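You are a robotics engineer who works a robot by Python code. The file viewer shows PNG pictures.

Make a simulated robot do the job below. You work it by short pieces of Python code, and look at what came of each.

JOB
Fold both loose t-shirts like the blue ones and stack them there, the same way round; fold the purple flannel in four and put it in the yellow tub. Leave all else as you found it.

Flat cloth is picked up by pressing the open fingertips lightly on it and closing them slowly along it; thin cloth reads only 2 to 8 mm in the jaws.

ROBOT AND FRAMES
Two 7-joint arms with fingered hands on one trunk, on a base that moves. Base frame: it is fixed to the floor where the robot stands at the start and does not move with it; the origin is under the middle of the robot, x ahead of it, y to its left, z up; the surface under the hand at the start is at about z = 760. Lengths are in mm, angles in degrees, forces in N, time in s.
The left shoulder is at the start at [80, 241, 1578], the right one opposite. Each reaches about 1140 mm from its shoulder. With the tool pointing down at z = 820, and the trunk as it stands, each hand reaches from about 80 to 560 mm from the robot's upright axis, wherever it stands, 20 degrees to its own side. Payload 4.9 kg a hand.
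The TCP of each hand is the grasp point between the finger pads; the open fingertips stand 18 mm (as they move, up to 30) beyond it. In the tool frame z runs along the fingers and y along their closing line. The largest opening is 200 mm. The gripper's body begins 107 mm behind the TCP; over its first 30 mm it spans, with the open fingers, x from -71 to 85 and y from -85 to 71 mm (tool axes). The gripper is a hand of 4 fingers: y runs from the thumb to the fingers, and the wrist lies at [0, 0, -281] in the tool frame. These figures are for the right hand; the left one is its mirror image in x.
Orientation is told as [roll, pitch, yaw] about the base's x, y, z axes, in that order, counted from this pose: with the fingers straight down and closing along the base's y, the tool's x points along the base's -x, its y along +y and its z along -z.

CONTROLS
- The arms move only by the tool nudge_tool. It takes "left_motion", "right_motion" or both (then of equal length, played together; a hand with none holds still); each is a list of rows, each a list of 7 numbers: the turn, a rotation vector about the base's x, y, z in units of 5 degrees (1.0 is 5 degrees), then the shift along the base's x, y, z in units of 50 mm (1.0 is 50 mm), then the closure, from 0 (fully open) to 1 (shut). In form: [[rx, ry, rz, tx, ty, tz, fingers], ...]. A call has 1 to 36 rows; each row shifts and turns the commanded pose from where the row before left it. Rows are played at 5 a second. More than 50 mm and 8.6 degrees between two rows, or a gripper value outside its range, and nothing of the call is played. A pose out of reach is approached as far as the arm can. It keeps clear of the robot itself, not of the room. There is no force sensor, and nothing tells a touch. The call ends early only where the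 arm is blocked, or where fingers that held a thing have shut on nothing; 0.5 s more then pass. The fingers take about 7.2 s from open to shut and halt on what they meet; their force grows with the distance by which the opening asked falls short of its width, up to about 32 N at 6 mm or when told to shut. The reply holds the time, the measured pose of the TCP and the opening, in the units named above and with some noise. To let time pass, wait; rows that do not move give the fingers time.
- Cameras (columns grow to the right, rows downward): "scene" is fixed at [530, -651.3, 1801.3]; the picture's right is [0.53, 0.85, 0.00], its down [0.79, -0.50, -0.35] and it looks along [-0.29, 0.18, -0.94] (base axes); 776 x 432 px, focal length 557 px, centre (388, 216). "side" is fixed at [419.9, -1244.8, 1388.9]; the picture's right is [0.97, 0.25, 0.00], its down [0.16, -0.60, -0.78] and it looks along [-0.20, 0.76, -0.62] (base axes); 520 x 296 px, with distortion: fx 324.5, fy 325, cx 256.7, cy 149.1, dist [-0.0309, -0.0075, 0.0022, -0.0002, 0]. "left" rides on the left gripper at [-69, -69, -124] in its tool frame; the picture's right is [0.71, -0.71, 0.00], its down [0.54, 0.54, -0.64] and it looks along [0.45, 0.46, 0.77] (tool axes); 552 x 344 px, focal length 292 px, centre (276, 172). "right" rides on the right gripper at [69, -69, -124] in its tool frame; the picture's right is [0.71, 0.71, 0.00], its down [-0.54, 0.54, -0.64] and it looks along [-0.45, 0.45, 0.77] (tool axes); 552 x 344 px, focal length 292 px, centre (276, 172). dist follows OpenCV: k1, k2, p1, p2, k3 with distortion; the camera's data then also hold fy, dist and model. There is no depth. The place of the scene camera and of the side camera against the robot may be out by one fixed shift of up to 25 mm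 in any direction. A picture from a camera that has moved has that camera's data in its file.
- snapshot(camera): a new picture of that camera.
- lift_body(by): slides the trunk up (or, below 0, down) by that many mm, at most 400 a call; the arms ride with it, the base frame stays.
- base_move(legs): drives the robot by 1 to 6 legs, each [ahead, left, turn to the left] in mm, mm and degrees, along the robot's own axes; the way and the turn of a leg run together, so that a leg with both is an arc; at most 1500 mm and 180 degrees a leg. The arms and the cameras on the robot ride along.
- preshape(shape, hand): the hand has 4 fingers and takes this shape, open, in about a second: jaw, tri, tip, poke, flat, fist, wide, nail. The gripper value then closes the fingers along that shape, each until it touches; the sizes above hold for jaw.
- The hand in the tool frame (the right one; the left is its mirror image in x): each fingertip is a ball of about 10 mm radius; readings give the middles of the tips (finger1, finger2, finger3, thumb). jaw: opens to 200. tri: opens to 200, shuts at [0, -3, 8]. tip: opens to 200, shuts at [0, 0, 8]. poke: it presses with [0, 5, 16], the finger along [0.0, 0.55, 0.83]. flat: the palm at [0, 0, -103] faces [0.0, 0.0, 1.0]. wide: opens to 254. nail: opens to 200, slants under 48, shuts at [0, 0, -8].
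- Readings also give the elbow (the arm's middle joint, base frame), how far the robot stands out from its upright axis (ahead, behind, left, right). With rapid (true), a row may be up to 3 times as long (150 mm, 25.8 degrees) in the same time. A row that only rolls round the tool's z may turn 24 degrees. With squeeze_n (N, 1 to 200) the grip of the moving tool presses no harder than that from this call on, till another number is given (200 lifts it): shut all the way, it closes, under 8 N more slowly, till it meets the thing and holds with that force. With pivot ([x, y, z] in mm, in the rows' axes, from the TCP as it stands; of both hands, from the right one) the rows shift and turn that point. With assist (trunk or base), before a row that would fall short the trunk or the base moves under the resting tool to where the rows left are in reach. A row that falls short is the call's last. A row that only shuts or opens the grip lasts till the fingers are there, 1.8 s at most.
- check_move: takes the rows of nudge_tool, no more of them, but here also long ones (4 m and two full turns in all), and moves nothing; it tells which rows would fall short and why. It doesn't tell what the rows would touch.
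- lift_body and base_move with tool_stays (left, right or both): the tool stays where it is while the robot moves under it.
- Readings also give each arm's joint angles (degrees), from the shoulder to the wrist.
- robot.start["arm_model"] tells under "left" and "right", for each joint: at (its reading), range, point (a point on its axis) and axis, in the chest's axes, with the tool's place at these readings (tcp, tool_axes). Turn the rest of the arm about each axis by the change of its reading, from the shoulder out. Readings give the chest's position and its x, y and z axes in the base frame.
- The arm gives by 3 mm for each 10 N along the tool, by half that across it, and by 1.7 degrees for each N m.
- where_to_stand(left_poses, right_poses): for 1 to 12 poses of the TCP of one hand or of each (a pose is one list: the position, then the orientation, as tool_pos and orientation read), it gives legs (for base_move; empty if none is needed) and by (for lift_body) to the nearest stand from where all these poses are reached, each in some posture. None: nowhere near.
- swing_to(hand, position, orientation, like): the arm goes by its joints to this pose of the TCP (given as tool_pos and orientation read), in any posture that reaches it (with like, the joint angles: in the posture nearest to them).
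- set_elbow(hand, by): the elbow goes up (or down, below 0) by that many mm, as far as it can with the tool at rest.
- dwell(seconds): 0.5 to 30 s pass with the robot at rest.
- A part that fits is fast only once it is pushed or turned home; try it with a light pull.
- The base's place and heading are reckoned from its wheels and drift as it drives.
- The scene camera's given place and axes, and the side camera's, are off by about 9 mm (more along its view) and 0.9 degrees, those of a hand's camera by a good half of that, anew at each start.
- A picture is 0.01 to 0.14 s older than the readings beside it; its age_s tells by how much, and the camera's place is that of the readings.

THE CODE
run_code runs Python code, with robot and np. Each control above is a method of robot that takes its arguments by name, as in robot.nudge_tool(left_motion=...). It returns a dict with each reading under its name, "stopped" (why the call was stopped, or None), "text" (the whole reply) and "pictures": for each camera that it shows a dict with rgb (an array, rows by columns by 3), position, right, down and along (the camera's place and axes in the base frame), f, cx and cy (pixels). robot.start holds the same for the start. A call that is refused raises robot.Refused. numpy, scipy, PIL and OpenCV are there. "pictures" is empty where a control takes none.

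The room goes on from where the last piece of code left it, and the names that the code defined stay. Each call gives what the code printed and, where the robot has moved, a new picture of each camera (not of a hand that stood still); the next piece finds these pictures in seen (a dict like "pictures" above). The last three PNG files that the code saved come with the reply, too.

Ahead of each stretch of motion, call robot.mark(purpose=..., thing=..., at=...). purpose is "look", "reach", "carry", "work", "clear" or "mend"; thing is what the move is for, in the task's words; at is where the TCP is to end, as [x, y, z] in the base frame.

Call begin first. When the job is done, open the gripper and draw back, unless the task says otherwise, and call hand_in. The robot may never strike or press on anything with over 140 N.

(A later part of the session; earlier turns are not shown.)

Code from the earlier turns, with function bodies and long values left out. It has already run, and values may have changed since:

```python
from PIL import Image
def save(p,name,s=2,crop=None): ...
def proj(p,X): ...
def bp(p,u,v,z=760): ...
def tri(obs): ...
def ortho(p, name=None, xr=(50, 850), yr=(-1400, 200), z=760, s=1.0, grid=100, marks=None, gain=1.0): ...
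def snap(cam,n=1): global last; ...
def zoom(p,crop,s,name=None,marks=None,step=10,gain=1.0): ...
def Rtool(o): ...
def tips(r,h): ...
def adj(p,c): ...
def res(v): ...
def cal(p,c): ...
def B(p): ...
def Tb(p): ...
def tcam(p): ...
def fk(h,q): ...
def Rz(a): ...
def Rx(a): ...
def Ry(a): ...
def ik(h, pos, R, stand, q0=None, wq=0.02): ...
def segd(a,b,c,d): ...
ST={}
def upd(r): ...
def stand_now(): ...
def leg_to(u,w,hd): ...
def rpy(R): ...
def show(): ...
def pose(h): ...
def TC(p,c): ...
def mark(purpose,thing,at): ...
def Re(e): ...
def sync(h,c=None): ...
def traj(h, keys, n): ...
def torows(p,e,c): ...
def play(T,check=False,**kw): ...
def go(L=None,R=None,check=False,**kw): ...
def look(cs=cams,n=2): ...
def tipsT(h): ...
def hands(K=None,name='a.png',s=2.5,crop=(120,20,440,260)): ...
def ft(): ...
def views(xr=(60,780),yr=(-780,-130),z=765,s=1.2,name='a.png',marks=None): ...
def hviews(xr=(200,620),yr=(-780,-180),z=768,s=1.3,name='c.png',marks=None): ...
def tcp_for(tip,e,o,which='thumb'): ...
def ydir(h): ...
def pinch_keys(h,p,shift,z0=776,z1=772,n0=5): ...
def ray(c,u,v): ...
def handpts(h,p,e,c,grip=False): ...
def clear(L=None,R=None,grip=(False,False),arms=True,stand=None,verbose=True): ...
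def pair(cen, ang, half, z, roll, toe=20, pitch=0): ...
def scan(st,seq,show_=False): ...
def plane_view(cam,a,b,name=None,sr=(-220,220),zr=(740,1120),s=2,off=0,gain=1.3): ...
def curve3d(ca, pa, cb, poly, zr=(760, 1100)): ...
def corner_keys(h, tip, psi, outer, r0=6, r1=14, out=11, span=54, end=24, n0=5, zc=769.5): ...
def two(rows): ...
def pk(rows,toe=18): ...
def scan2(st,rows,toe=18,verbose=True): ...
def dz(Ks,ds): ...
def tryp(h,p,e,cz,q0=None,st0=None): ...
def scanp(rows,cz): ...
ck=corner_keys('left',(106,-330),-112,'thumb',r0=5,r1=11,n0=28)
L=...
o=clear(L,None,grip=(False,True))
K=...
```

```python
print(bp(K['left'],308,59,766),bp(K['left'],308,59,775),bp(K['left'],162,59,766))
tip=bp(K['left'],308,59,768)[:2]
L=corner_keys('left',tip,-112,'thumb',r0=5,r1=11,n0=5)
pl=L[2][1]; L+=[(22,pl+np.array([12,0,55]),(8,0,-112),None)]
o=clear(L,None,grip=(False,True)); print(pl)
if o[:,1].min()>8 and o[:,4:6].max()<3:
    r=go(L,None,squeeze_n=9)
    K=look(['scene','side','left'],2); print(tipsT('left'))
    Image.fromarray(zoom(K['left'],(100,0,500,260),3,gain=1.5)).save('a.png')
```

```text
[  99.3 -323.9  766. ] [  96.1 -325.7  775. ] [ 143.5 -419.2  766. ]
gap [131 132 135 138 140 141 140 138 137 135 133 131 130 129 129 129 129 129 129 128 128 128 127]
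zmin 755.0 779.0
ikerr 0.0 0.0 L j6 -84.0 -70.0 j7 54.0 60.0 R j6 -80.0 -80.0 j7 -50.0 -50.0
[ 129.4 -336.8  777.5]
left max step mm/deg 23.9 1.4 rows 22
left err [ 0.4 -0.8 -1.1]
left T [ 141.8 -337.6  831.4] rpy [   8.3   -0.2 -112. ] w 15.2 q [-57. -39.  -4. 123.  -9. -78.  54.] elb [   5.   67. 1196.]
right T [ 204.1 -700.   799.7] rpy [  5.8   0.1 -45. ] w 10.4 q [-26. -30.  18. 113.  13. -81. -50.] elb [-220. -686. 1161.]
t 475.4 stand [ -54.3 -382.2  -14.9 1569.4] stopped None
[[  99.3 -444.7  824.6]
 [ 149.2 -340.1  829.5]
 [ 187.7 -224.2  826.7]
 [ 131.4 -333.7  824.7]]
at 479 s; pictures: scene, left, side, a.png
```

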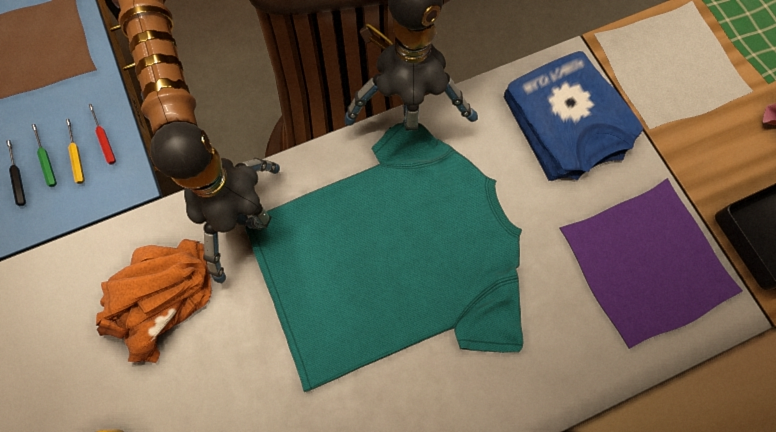

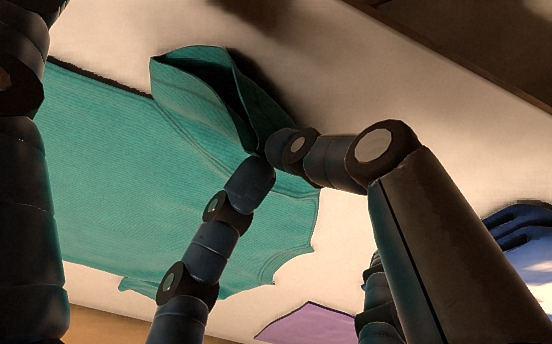

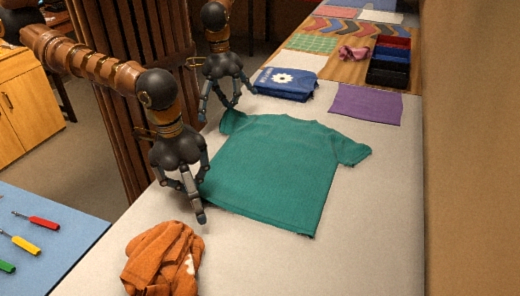

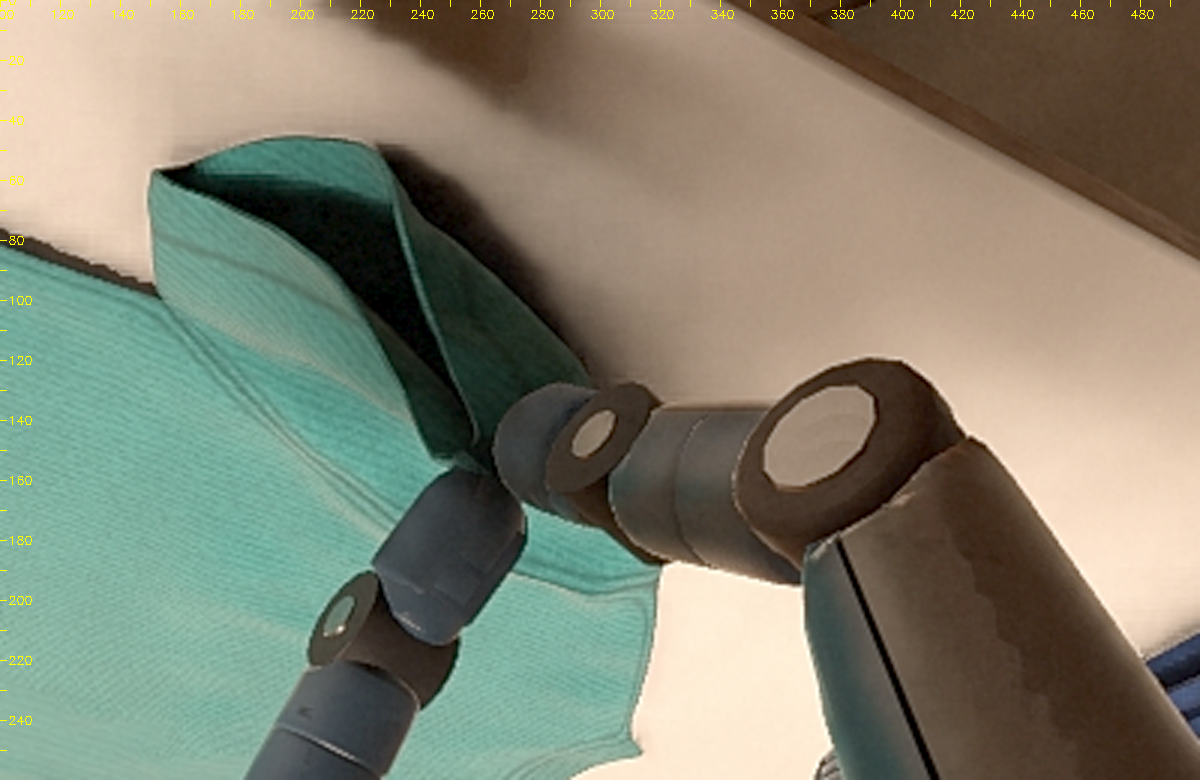

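```python
L=[(8,(270,-331,895),(2,0,-106),None),(17,(424,-326,806),(-4,0,-100),None)]
R=[(8,(266,-703,836),(3,0,-50),None),(17,(341,-706,800),(0,0,-55),None)]
o=clear(L,R,grip=(True,True))
if o[:,1].min()>8 and o[:,4:6].max()<3:
    mark('work','green t-shirt',(424,-326,806))
    r=go(L,R)
    K=look(['scene','side','left','right'],3)
    Image.fromarray(np.hstack([ortho(K['scene'],None,xr=(160,700),yr=(-780,-180),z=775,s=1.35,grid=50,gain=1.3),ortho(K['side'],None,xr=(160,700),yr=(-780,-180),z=775,s=1.35,grid=50,gain=1.3)])).save('c.png')
```

```text
gap [149 149 148 148 147 147 148 149 151 154 157 162 167 173 177 182 185 186]
zmin 785.0 779.0
ikerr 0.0 0.0 L j6 -97.0 -79.0 j7 22.0 55.0 R j6 -91.0 -80.0 j7 -50.0 -41.0
left max step mm/deg 26.7 1.4 rows 17
right max step mm/deg 12.4 1.0 rows 17
left err [ 0.  -0.3 -1.3]
right err [-0.8  0.1 -0.5]
left T [ 424.  -326.3  804.7] rpy [  -3.6    0.3 -100.2] w 15.2 q [-51. -10.  34.  99.   7. -94.  22.] elb [  87. -120. 1123.]
right T [ 340.2 -705.9  799.5] rpy [  0.    0.  -55.2] w 10.4 q [-27.  -9.  19.  99.   3. -90. -42.] elb [ -70. -656. 1121.]
t 483.7 stand [ -54.3 -382.2  -14.9 1568.9] stopped None
at 484 s; pictures: scene, right, left, side, c.png
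```

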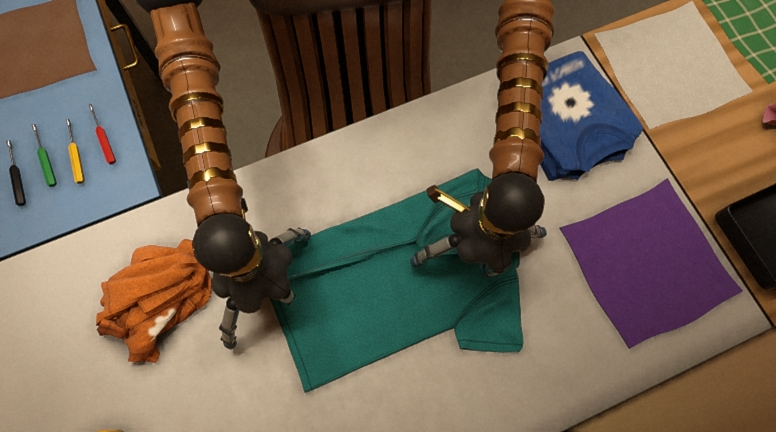

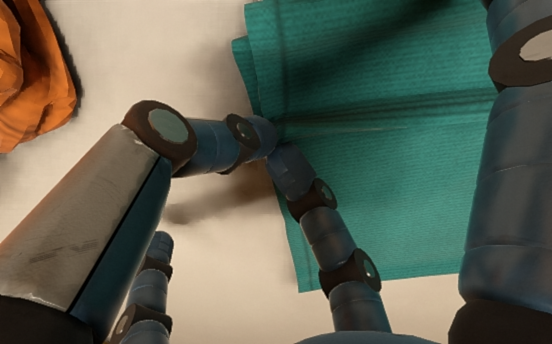

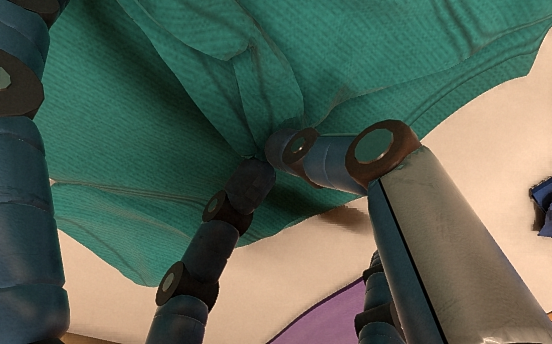

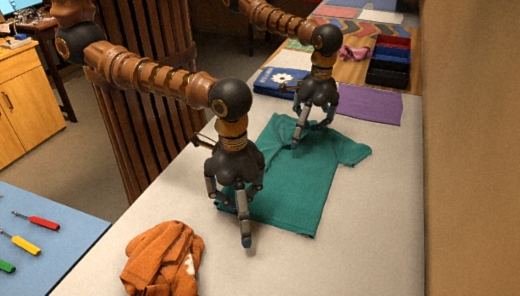

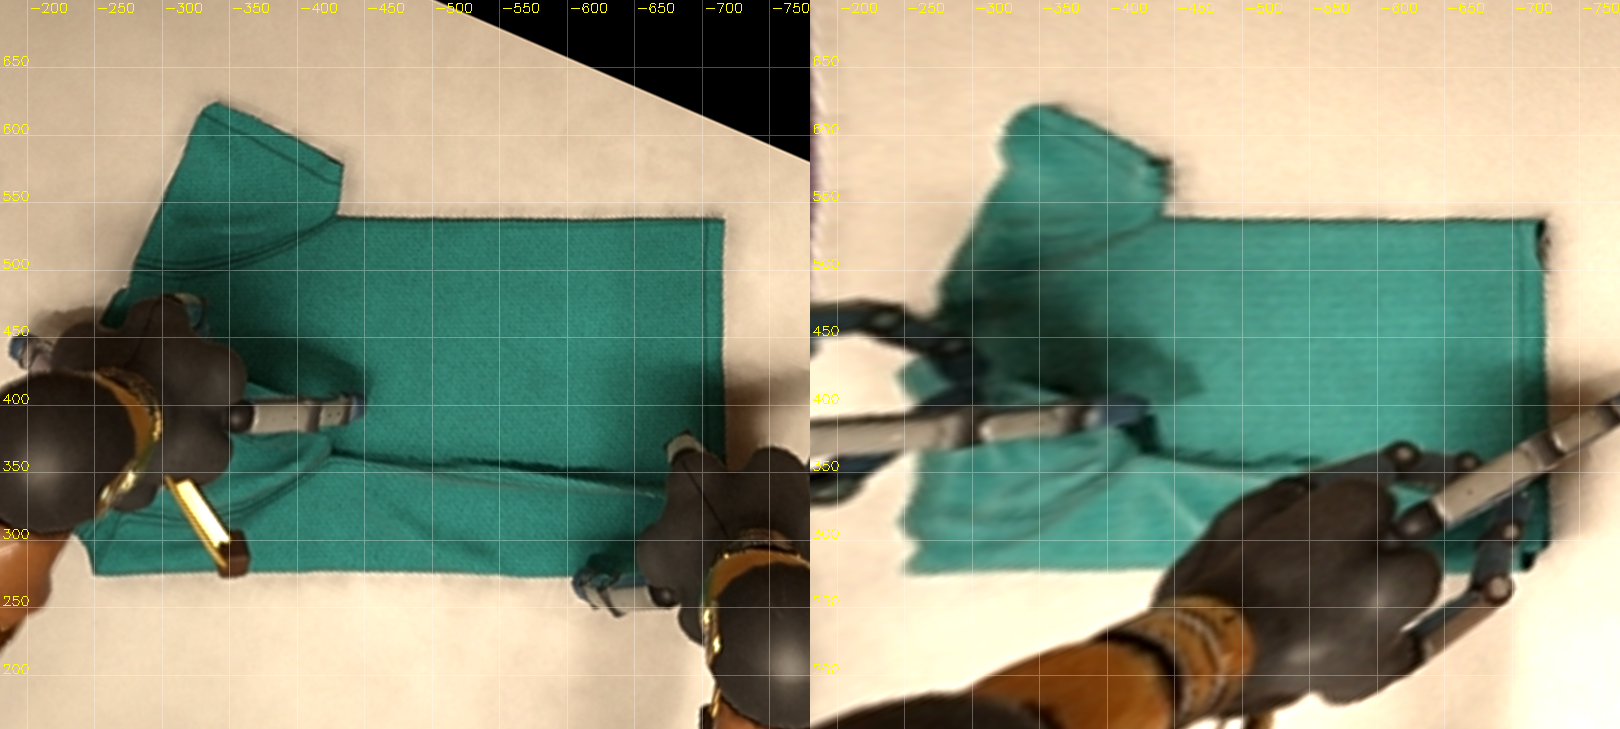

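```python
ckl=corner_keys('left',(625,-336),-73,'f2',r0=5,r1=11); ckr=corner_keys('right',(537,-716),-135,'f2',r0=6,r1=13)
L=[(3,(425,-326,797),None,None),(9,(428,-326,798),None,0.83),(13,(440,-328,850),(-4,0,-97),None),(26,ckl[0][1]+np.array([-5,0,85]),(-5,0,-73),None)]
R=[(3,(348,-706,792),None,None),(9,(351,-706,793),None,0.83),(13,(362,-706,848),(0,0,-60),None),(26,ckr[0][1]+np.array([-5,0,85]),(-6,0,-135),None)]
o=clear(L,R)
if o[:,1].min()>8 and o[:,4:6].max()<3:
    mark('reach','green t-shirt',(560,-520,865))
    r=go(L,R)
    K=look(['scene','side','left','right'],3)
    Image.fromarray(np.hstack([ortho(K['scene'],None,xr=(160,700),yr=(-780,-180),z=775,s=1.35,grid=50,gain=1.3),ortho(K['side'],None,xr=(160,700),yr=(-780,-180),z=775,s=1.35,grid=50,gain=1.3)])).save('c.png')
    hands(K,'a.png',s=2.2,crop=(100,0,450,260))
```

```text
gap [160 159 157 155 155 155 155 155 155 155 155 153 150 147 142 134 123 111  99  89  83  81  83  89  95 100 102]
zmin 776.0 772.0
ikerr 0.0 0.0 L j6 -102.0 -93.0 j7 21.0 23.0 R j6 -100.0 -89.0 j7 -42.0 30.0
left max step mm/deg 18.0 2.5 rows 26
right max step mm/deg 18.9 8.2 rows 26
left err [-0.   0.1 -0.5]
right err [ 0.  -0.  -0.8]
left T [ 605.4 -340.4  864.8] rpy [ -4.8  -0.4 -73.1] w 32.8 q [-37.  19.  46.  82. -11. -99.  23.] elb [ 212. -285. 1154.]
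right T [ 521.4 -705.4  865. ] rpy [  -6.1    0.1 -135. ] w 34.4 q [-23.  18.  24.  77.  -4. -99.  30.] elb [ 137. -627. 1157.]
t 491.6 stand [ -54.3 -382.2  -14.9 1568.8] stopped None
at 492 s; pictures: scene, right, left, side, c.png, a.png
```

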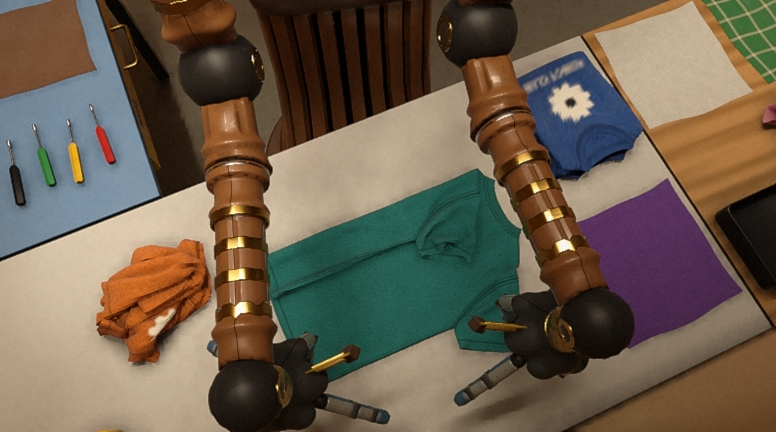

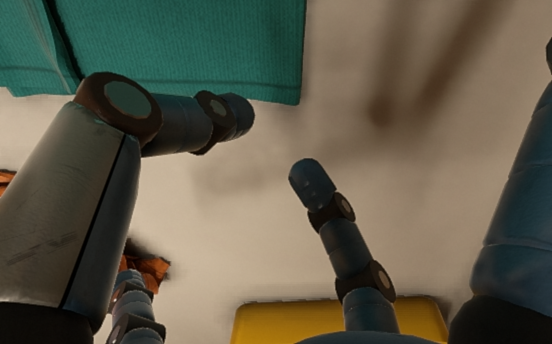

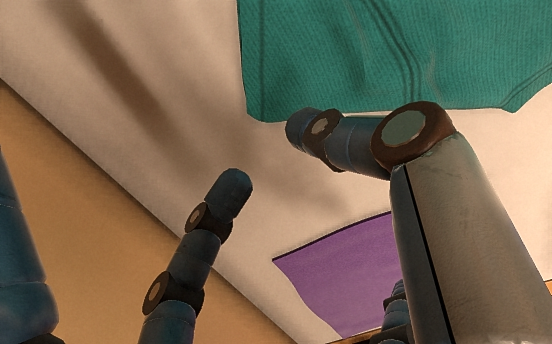

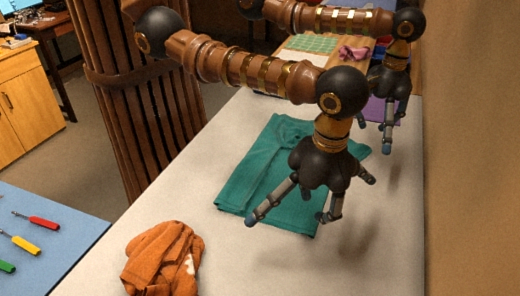

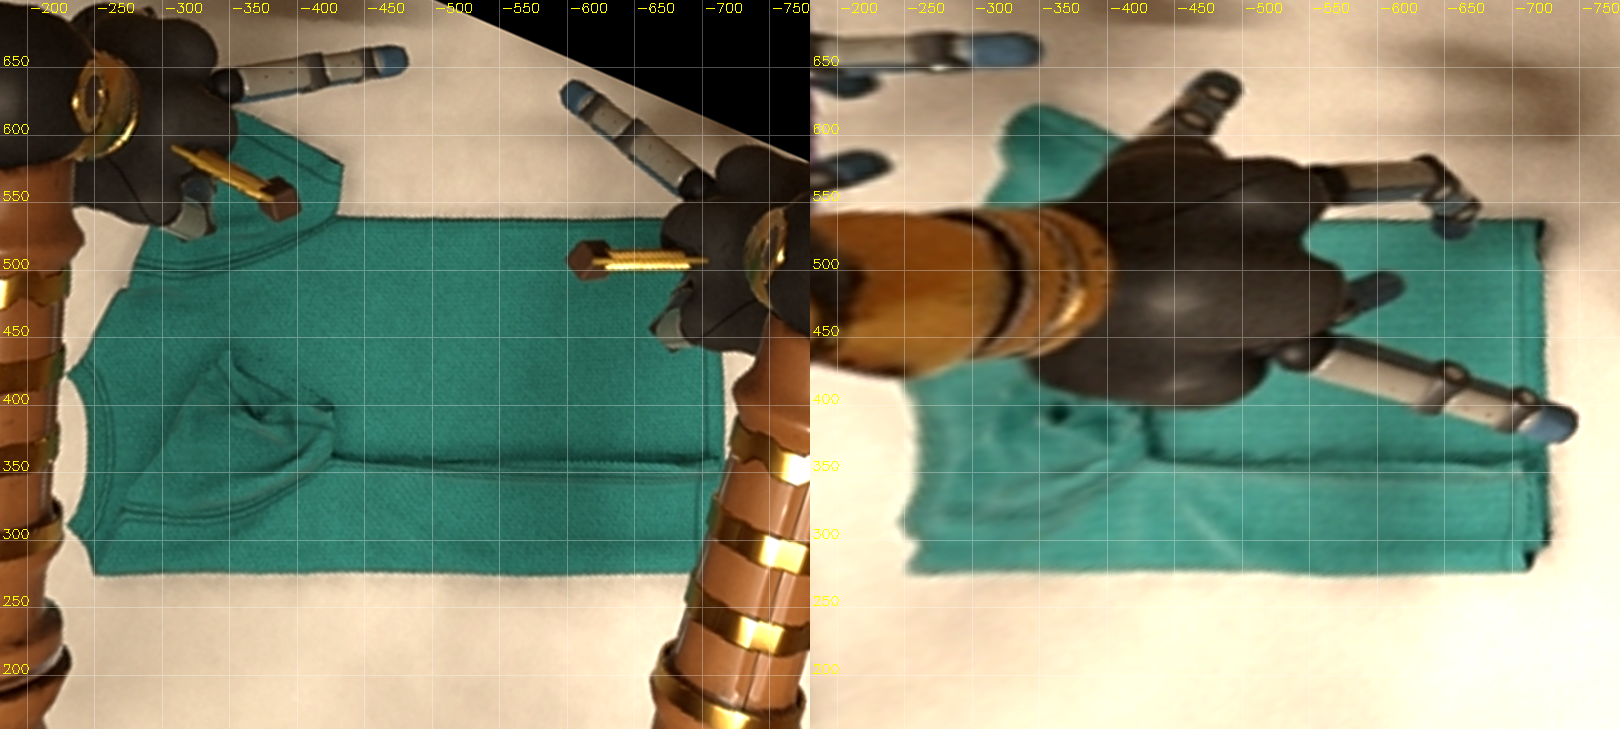

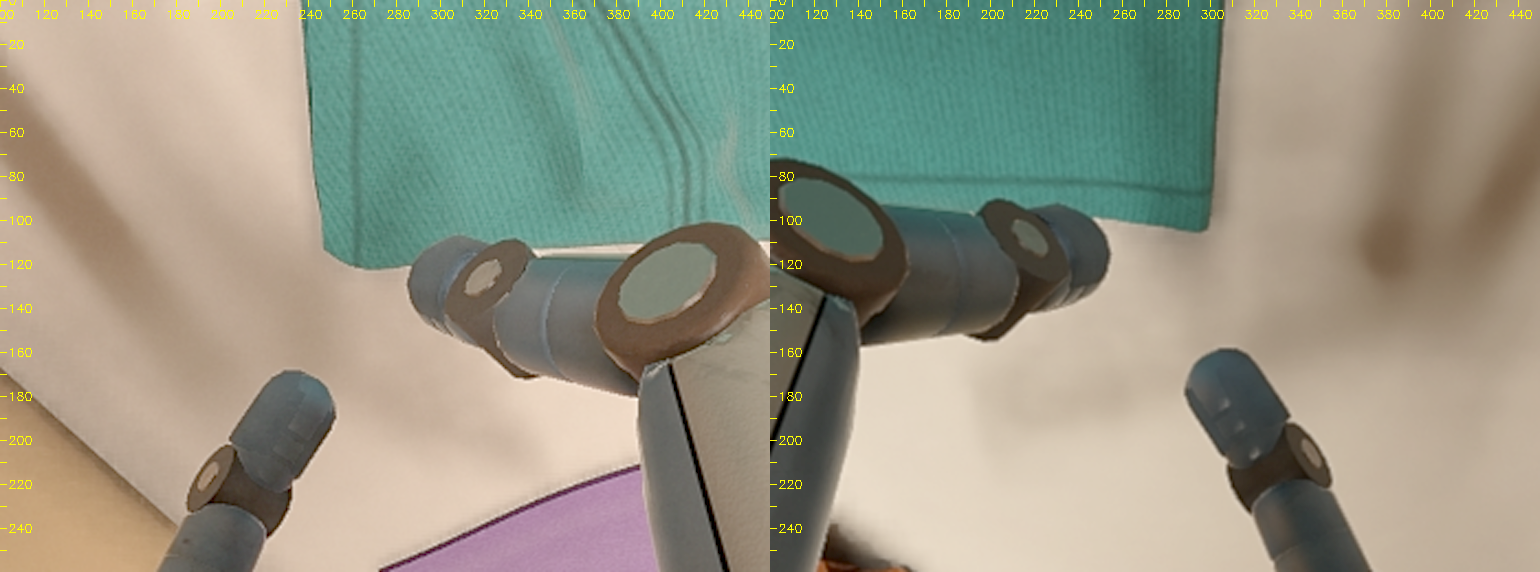

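```python
tl=bp(K['left'],250,117,771); tr=bp(K['right'],299,105,768); print(tl,tr)
L=corner_keys('left',tl[:2],-73,'f2',r0=5,r1=11); R=corner_keys('right',tr[:2],-135,'f2',r0=6,r1=13)
pl=L[2][1]; pr=R[2][1]
L+=[(22,pl+np.array([-10,0,52]),(-7,0,-74),None)]; R+=[(22,pr+np.array([0,-8,32]),(-8,0,-135),None)]
o=clear(L,R); print(pl,pr)
if o[:,1].min()>8 and o[:,4:6].max()<3:
    r=go(L,R,squeeze_n=9)
    K=look(['scene','side','left','right'],2); print(tipsT('left'),tipsT('right'))
    hands(K,'a.png',s=2.2,crop=(100,0,450,260))
```

```text
[ 621.1 -333.4  771. ] [ 535.9 -715.1  768. ]
gap [102 102 102 103 103 103 102  99  97  94  92  89  87  86  86  86  86  86  86  88  90  92  92]
zmin 755.0 755.0
ikerr 0.0 0.0 L j6 -99.0 -86.0 j7 21.0 23.0 R j6 -99.0 -86.0 j7 28.0 31.0
[ 589.3 -343.1  777.5] [ 512.6 -691.8  777.8]
left max step mm/deg 24.9 1.4 rows 22
right max step mm/deg 24.9 1.6 rows 22
left err [ 0.8 -0.4 -1. ]
right err [ 0.1  0.4 -1. ]
left T [ 580.1 -343.5  828.5] rpy [ -6.6  -0.2 -74. ] w 20.8 q [-39.  17.  48.  79.  -9. -96.  24.] elb [ 199. -277. 1148.]
right T [ 512.7 -699.4  808.8] rpy [  -8.3   -0.1 -135.3] w 20.0 q [-24.  19.  27.  68.  -4. -93.  29.] elb [ 143. -626. 1159.]
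t 496.4 stand [ -54.3 -382.2  -14.9 1568.6] stopped None
[[ 610.7 -454.9  821.4]
 [ 587.5 -341.7  825.8]
 [ 548.2 -232.9  821.3]
 [ 567.5 -346.9  825.8]] [[ 593.6 -617.7  803.1]
 [ 518.  -704.9  805.3]
 [ 429.5 -780.6  802.5]
 [ 504.6 -690.4  806.5]]
at 498 s; pictures: scene, right, left, side, a.png
```

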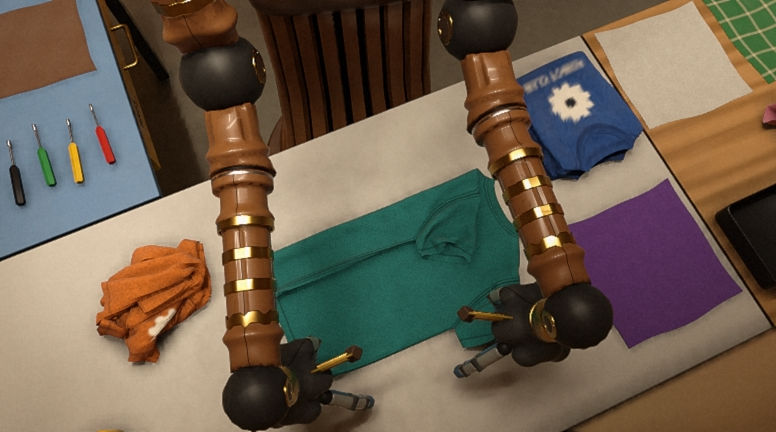

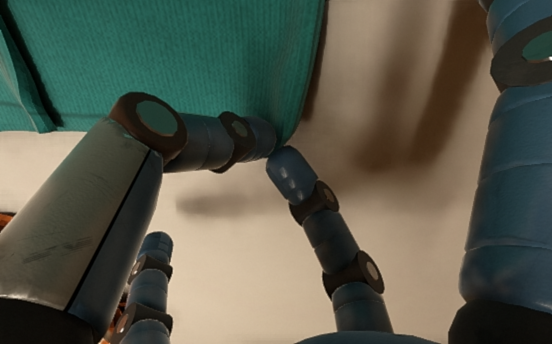

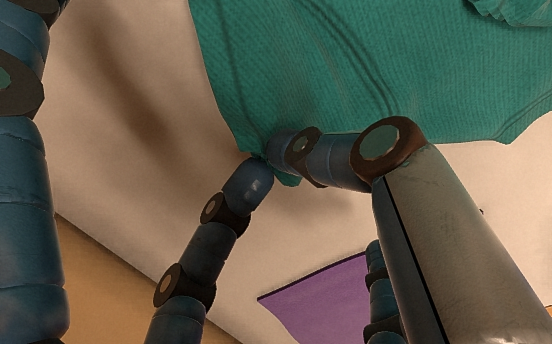

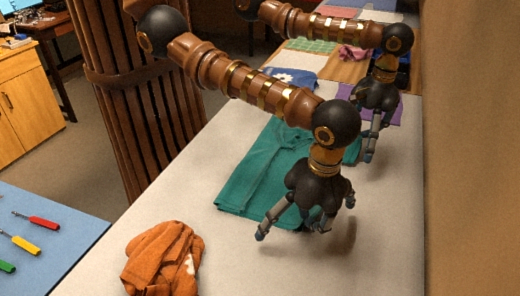

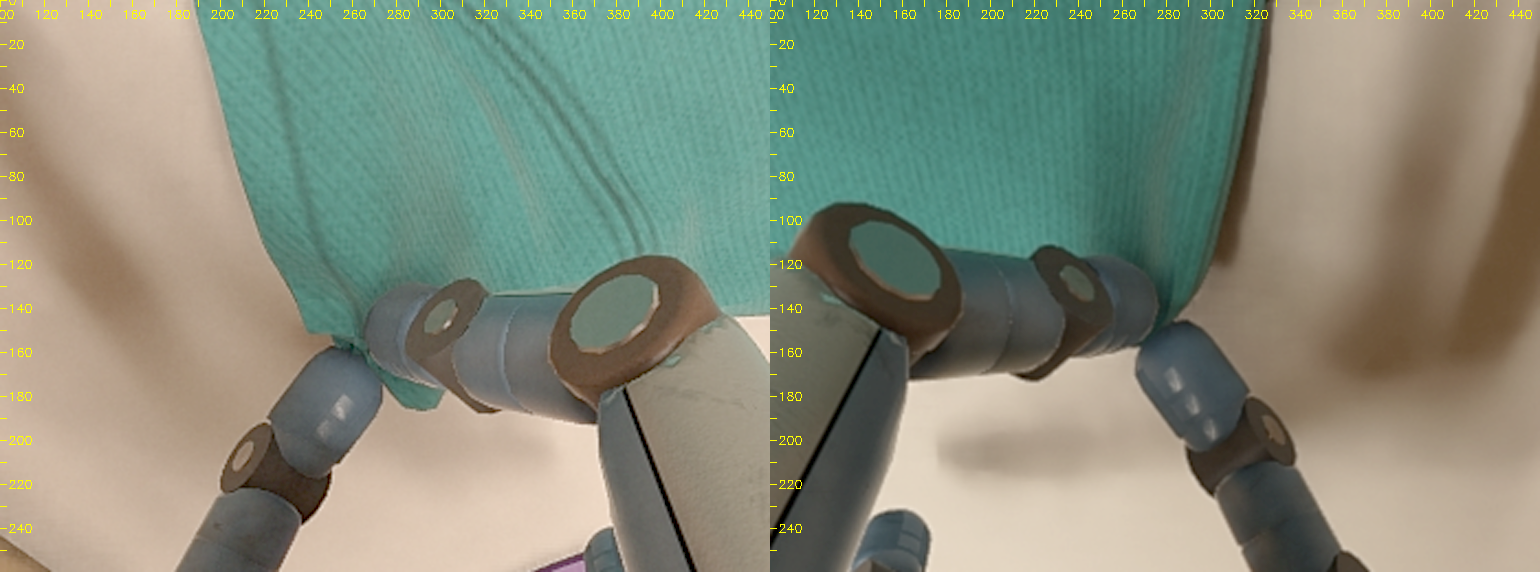

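```python
L=[(8,(460,-336,897),(-2,0,-78),None),(17,(318,-329,815),(4,0,-84),None)]
R=[(8,(462,-705,834),(-3,0,-137),None),(17,(394,-708,799),(0,0,-140),None)]
o=clear(L,R,grip=(True,True))
if o[:,1].min()>8 and o[:,4:6].max()<3:
    mark('work','green t-shirt',(318,-329,815))
    r=go(L,R)
    K=look(['scene','side','left','right'],3)
    Image.fromarray(np.hstack([ortho(K['scene'],None,xr=(160,600),yr=(-780,-180),z=775,s=1.35,grid=50,gain=1.3),ortho(K['side'],None,xr=(160,600),yr=(-780,-180),z=775,s=1.35,grid=50,gain=1.3)])).save('c.png')
```

```text
gap [105 105 106 107 111 115 111 107 105 105 106 109 114 120 127 133 137 139]
zmin 794.0 779.0
ikerr 0.0 0.0 L j6 -105.0 -86.0 j7 23.0 58.0 R j6 -96.0 -90.0 j7 30.0 42.0
left max step mm/deg 24.6 1.3 rows 17
right max step mm/deg 11.5 0.9 rows 17
left err [ 0.1  0.1 -0.1]
right err [ 0.1 -0.2 -0.6]
left T [ 318.1 -328.9  814.9] rpy [  3.8  -0.2 -84. ] w 17.6 q [-58. -26.  21. 113.   6. -86.  60.] elb [  48.   -9. 1152.]
right T [ 394.1 -708.2  798.4] rpy [  -0.2    0.2 -140.2] w 20.0 q [-30.  -2.  24.  92.   1. -90.  41.] elb [ -14. -647. 1121.]
t 502.8 stand [ -54.3 -382.2  -14.9 1569.1] stopped None
at 503 s; pictures: scene, right, left, side, c.png
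```

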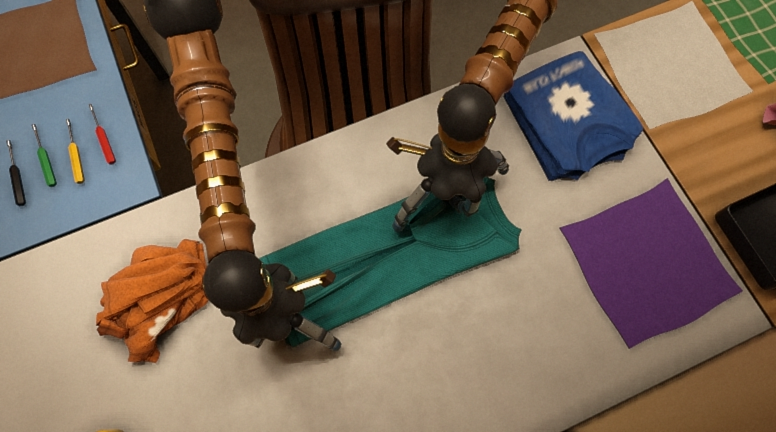

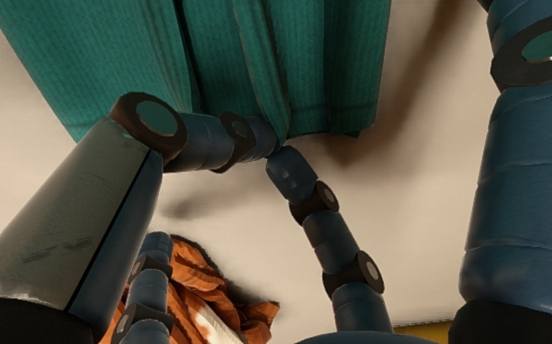

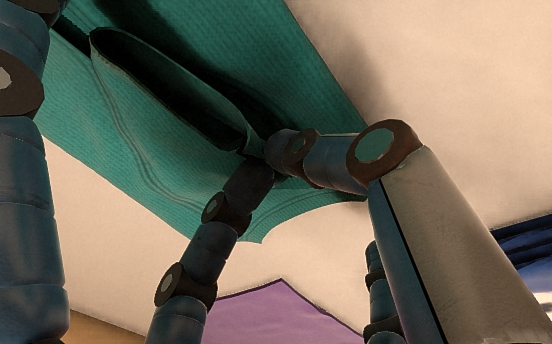

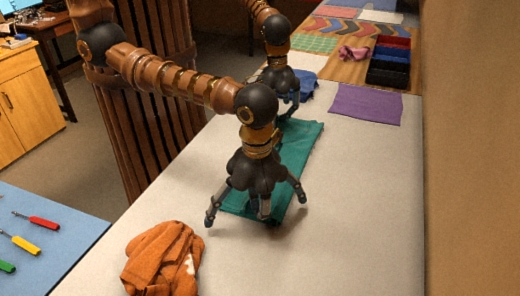

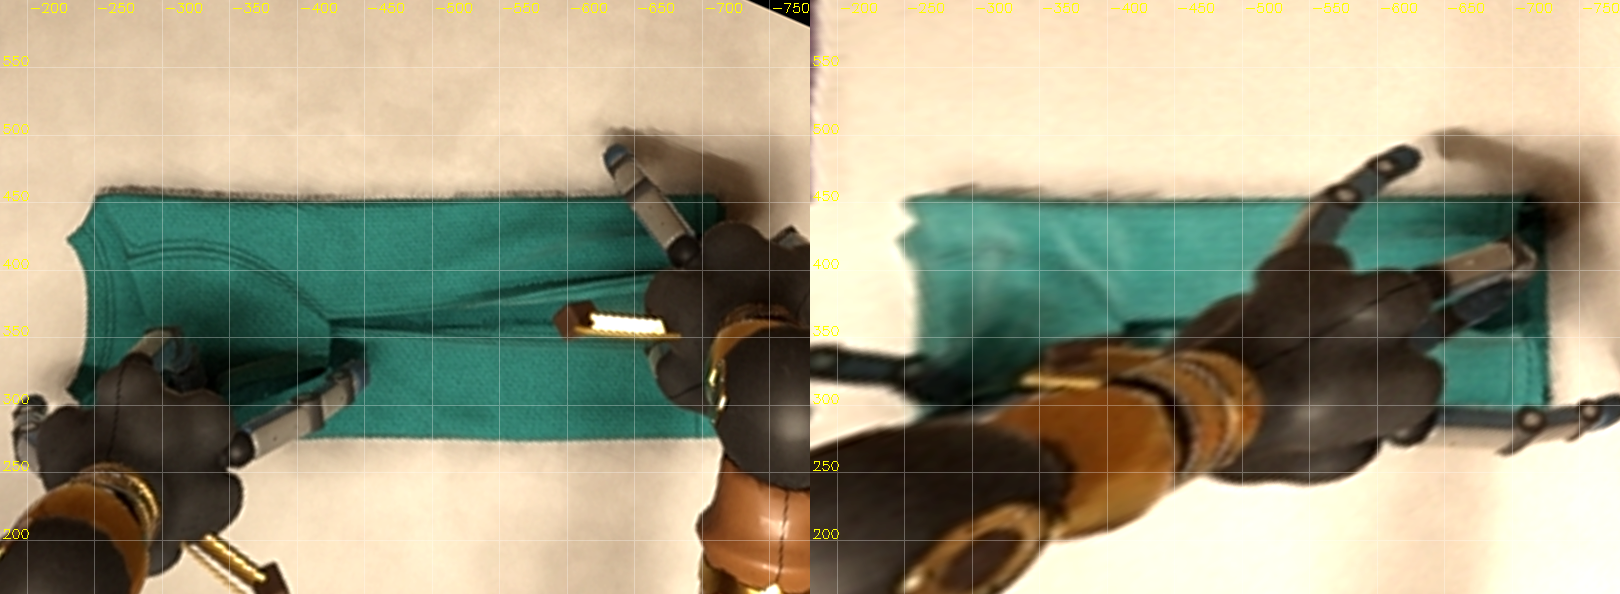

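```python
def gapat(pl,el,cl,pr,er,cr,grip=False):
    a=handpts('left',np.array(pl,float),el,cl,grip); b=handpts('right',np.array(pr,float),er,cr,grip)
    D=np.linalg.norm(a[:,None,:3]-b[None,:,:3],axis=2)-a[:,None,3]-b[None,:,3]; return D.min()
for pl_,pr_ in [(-92,-106),(-85,-95),(-90,-90),(-80,-85),(-95,-80),(-85,-80),(-75,-80)]:
    for r0,r1 in[(8,20),(10,20)]:
        a=corner_keys('left',(455,-692),pl_,'f2',r0=r0,r1=r1); b=corner_keys('right',(275,-692),pr_,'thumb',r0=r0,r1=r1)
        print(pl_,pr_,r0,r1,[round(gapat(a[i][1],a[i][2],a[i][3],b[i][1],b[i][2],b[i][3],i==2)) for i in range(3)],b[0][1].round(),b[2][1].round())
ortho(K['scene'],'a.png',xr=(100,500),yr=(-1080,-640),z=790,s=2.4,grid=50,gain=1.1);
```

```text
-92 -106 8 20 [18, 20, 31] [ 289. -696.  782.] [ 305. -701.  779.]
-92 -106 10 20 [22, 23, 31] [ 289. -696.  783.] [ 305. -701.  779.]
-85 -95 8 20 [10, 13, 26] [ 290. -693.  782.] [ 306. -695.  779.]
-85 -95 10 20 [15, 16, 26] [ 289. -693.  783.] [ 306. -695.  779.]
-90 -90 8 20 [9, 12, 25] [ 290. -692.  782.] [ 307. -692.  779.]
-90 -90 10 20 [14, 16, 25] [ 289. -692.  783.] [ 307. -692.  779.]
-80 -85 8 20 [15, 17, 29] [ 290. -691.  782.] [ 306. -689.  779.]
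-80 -85 10 20 [19, 20, 29] [ 289. -691.  783.] [ 306. -689.  779.]
-95 -80 8 20 [11, 14, 27] [ 289. -689.  782.] [ 306. -687.  779.]
-95 -80 10 20 [16, 17, 27] [ 289. -690.  783.] [ 306. -687.  779.]
-85 -80 8 20 [15, 17, 29] [ 289. -689.  782.] [ 306. -687.  779.]
-85 -80 10 20 [19, 20, 29] [ 289. -690.  783.] [ 306. -687.  779.]
-75 -80 8 20 [23, 25, 35] [ 289. -689.  782.] [ 306. -687.  779.]
-75 -80 10 20 [27, 28, 35] [ 289. -690.  783.] [ 306. -687.  779.]
at 503 s; pictures: a.png
```

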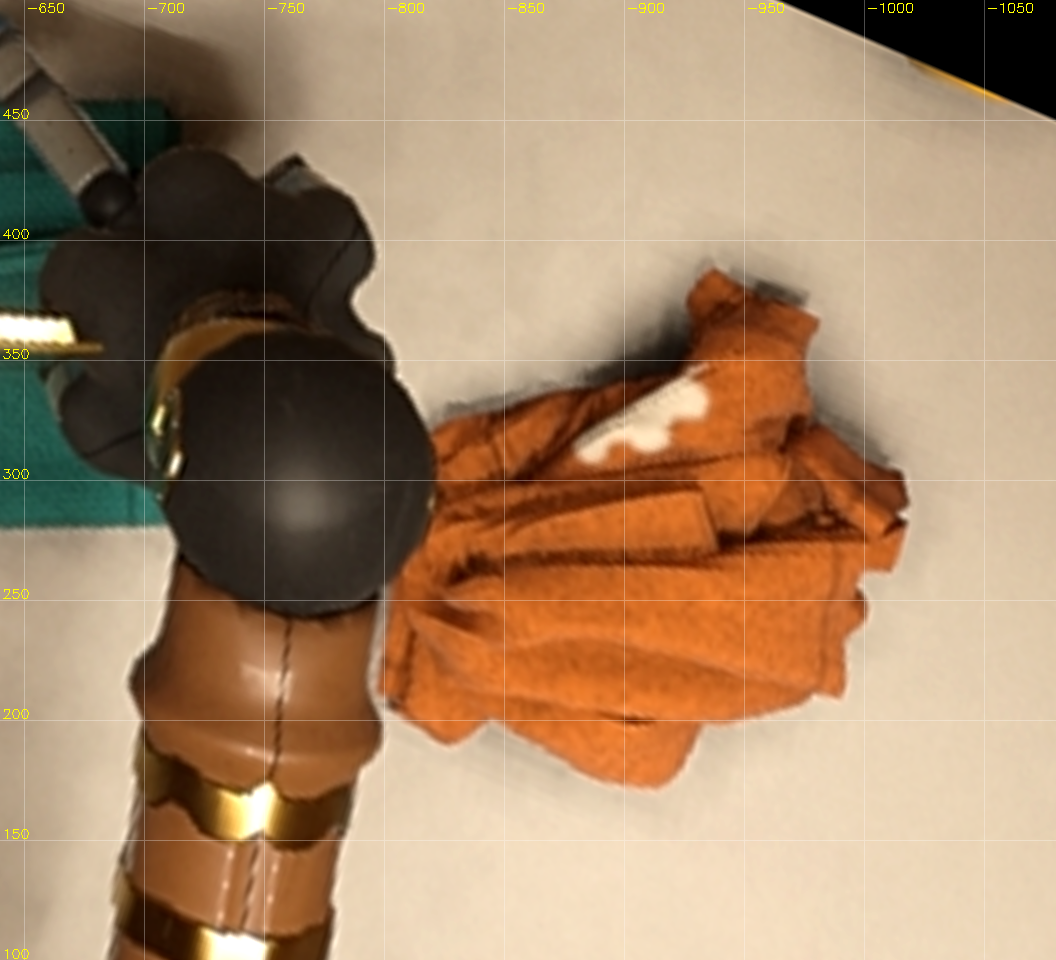

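```python
a=corner_keys('left',(455,-692),-84,'f2',r0=10,r1=20); b=corner_keys('right',(275,-692),-74,'thumb',r0=10,r1=20)
L=[(3,(314,-329,808),None,None),(9,(311,-329,809),None,0.83),(13,(305,-330,862),(2,0,-84),None),(21,(440,-470,900),(-8,0,-84),None),(30,a[0][1]+np.array([6,0,75]),(-12,0,-84),None)]
R=[(3,(390,-708,793),None,None),(9,(387,-708,794),None,0.83),(13,(378,-708,850),(1,0,-136),None),(24,b[0][1]+np.array([-6,0,80]),(12,0,-74),None),(30,b[0][1]+np.array([-6,0,75]),(12,0,-74),None)]
o=clear(L,R)
if o[:,1].min()>8 and o[:,4:6].max()<3:
    mark('reach','green t-shirt',(365,-692,857))
    r=go(L,R)
    K=look(['scene','side','left','right'],3)
    Image.fromarray(np.hstack([ortho(K['scene'],None,xr=(160,600),yr=(-780,-180),z=775,s=1.35,grid=50,gain=1.3),ortho(K['side'],None,xr=(160,600),yr=(-780,-180),z=775,s=1.35,grid=50,gain=1.3)])).save('c.png')
    hands(K,'a.png',s=2.2,crop=(100,0,450,260))
```

```text
gap [126 126 126 126 126 126 126 126 126 126 126 125 122 117 104  84  74  28  24  75  92  88  82  72  62  55  49  36  33  37  39]
zmin 787.0 773.0
ikerr 0.0 0.0 L j6 -109.0 -84.0 j7 41.0 61.0 R j6 -96.0 -80.0 j7 -11.0 42.0
left max step mm/deg 33.9 1.5 rows 30
right max step mm/deg 19.2 8.2 rows 30
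left err [ 0.3 -0.3 -0.7]
right err [-0.4 -1.2 -1.1]
left T [ 447.2 -693.8  856.9] rpy [-11.9   0.2 -84. ] w 33.6 q [-52.  32.  31.  56.  -7. -93.  48.] elb [ 208. -410. 1211.]
right T [ 282.3 -689.3  856.5] rpy [ 11.8   0.2 -74.2] w 33.2 q [-40. -27.  25. 118.  14. -81. -12.] elb [-187. -726. 1155.]
t 510.4 stand [ -54.3 -382.2  -14.9 1569.4] stopped None
at 510 s; pictures: scene, right, left, side, c.png, a.png
```

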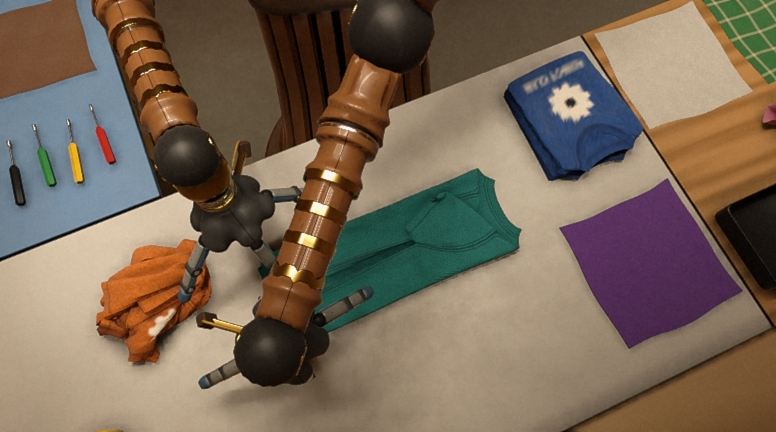

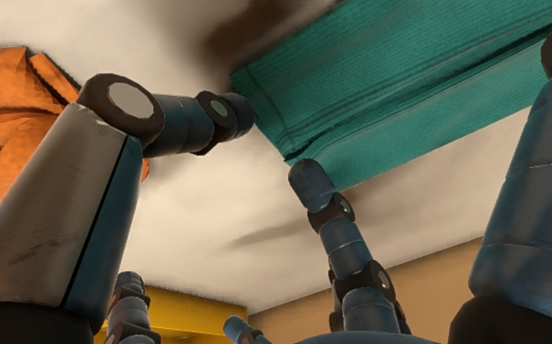

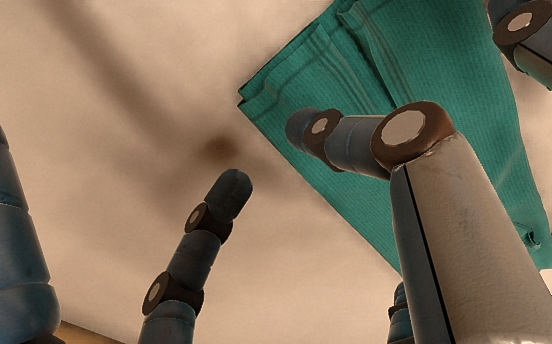

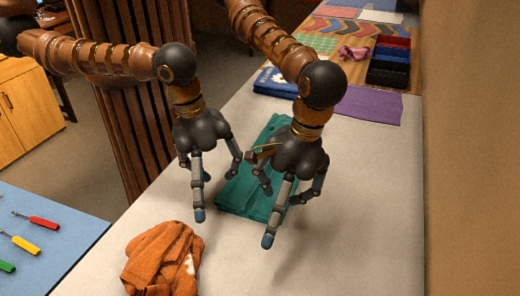

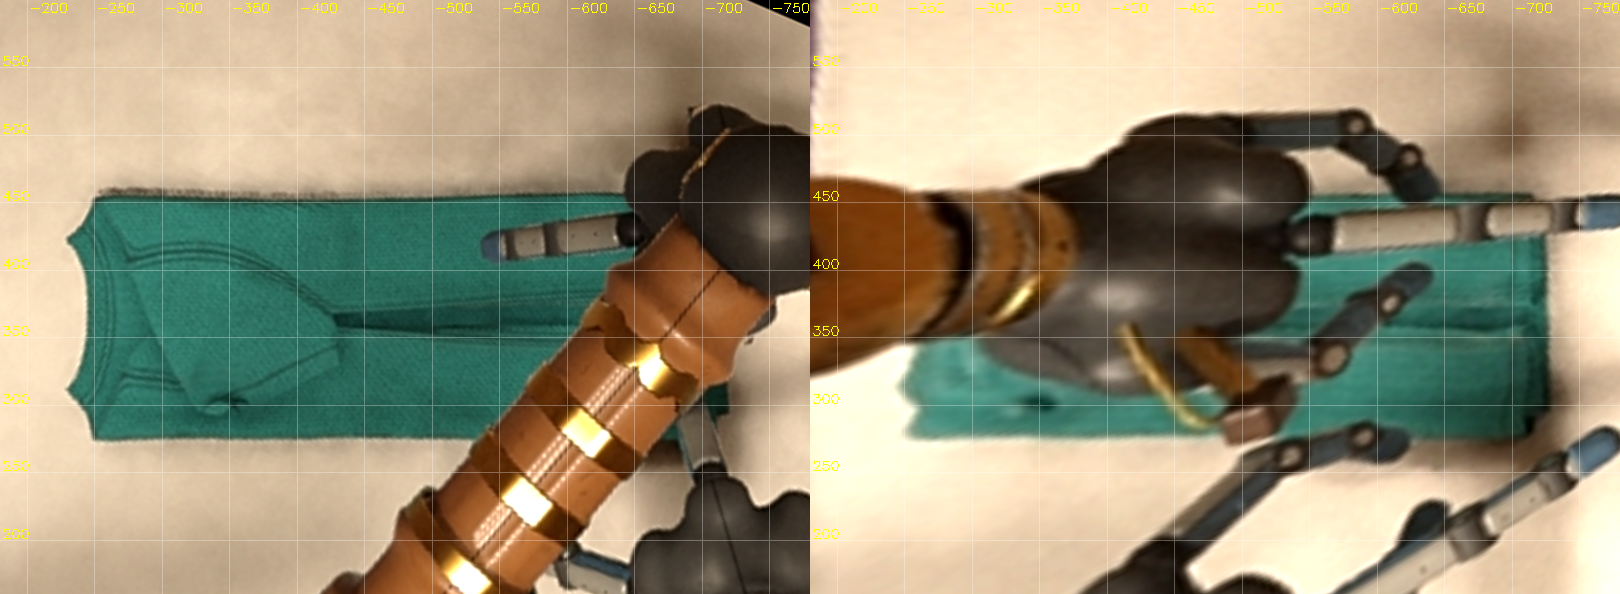

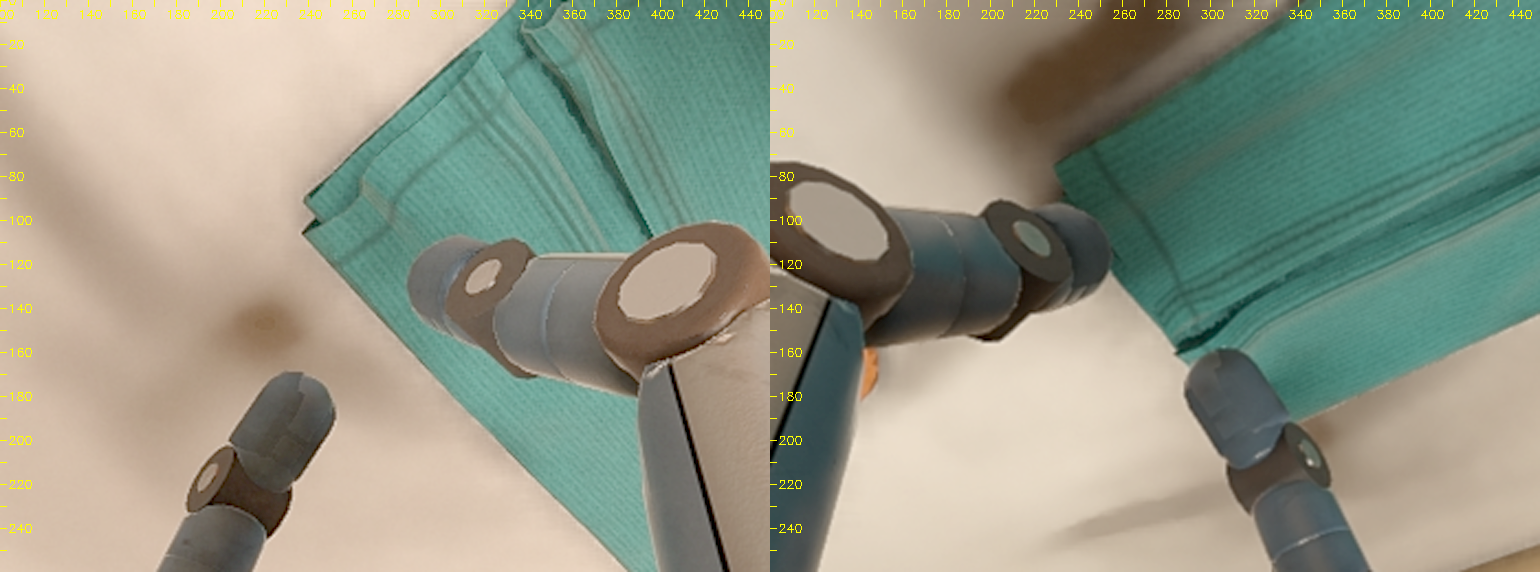

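```python
cl=bp(K['left'],238,106,773); cr=bp(K['right'],230,74,773); print(cl,cr,bp(K['left'],300,170,773),bp(K['right'],300,27,773))
L=corner_keys('left',(cl[0],cl[1]+19),-84,'f2',r0=10,r1=20); R=corner_keys('right',(cr[0],cr[1]+17),-74,'thumb',r0=10,r1=20)
pl=L[2][1]; pr=R[2][1]
L+=[(23,pl+np.array([8,15,52]),(-17,0,-84),None)]; R+=[(23,pr+np.array([-8,15,52]),(17,0,-76),None)]
o=clear(L,R); print(pl,pr)
if o[:,1].min()>8 and o[:,4:6].max()<3:
    r=go(L,R,squeeze_n=9)
    K=look(['scene','side','left','right'],2); print(tipsT('left'),tipsT('right'))
    hands(K,'a.png',s=2.2,crop=(100,0,450,260))
    Image.fromarray(zoom(K['side'],(170,100,350,250),6,gain=1.5)).save('b.png')
```

```text
[ 450.9 -706.6  773. ] [ 271.1 -703.2  773. ] [ 449.9 -628.1  773. ] [ 268.6 -647.   773. ]
gap [39 38 35 31 28 25 25 25 26 26 27 29 31 33 33 33 33 33 34 36 38 40 41 42]
zmin 755.0 755.0
ikerr 0.0 0.0 L j6 -93.0 -81.0 j7 44.0 48.0 R j6 -80.0 -60.0 j7 -13.0 -8.0
[ 419.5 -690.9  778.8] [ 301.5 -677.5  778.8]
left max step mm/deg 22.0 2.3 rows 23
right max step mm/deg 21.9 2.3 rows 23
left err [-0.  -0.  -1.2]
right err [-0.2  0.2 -1.5]
left T [ 427.5 -675.9  829.6] rpy [-16.9   0.1 -84.1] w 21.6 q [-52.  32.  34.  53.  -5. -92.  45.] elb [ 208. -404. 1206.]
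right T [ 293.3 -662.3  829.3] rpy [ 17.    0.1 -76.2] w 17.2 q [-40. -28.  20. 114.  12. -71.  -8.] elb [-197. -725. 1157.]
t 515.6 stand [ -54.3 -382.2  -14.9 1569. ] stopped None
[[ 439.3 -796.4  824.6]
 [ 435.3 -675.5  825.3]
 [ 413.7 -561.   824. ]
 [ 413.8 -677.2  829.3]] [[ 267.3 -549.2  823.8]
 [ 302.2 -659.8  829.2]
 [ 322.6 -775.   824.3]
 [ 283.7 -664.4  822.7]]
at 516 s; pictures: scene, right, left, side, a.png, b.png
```

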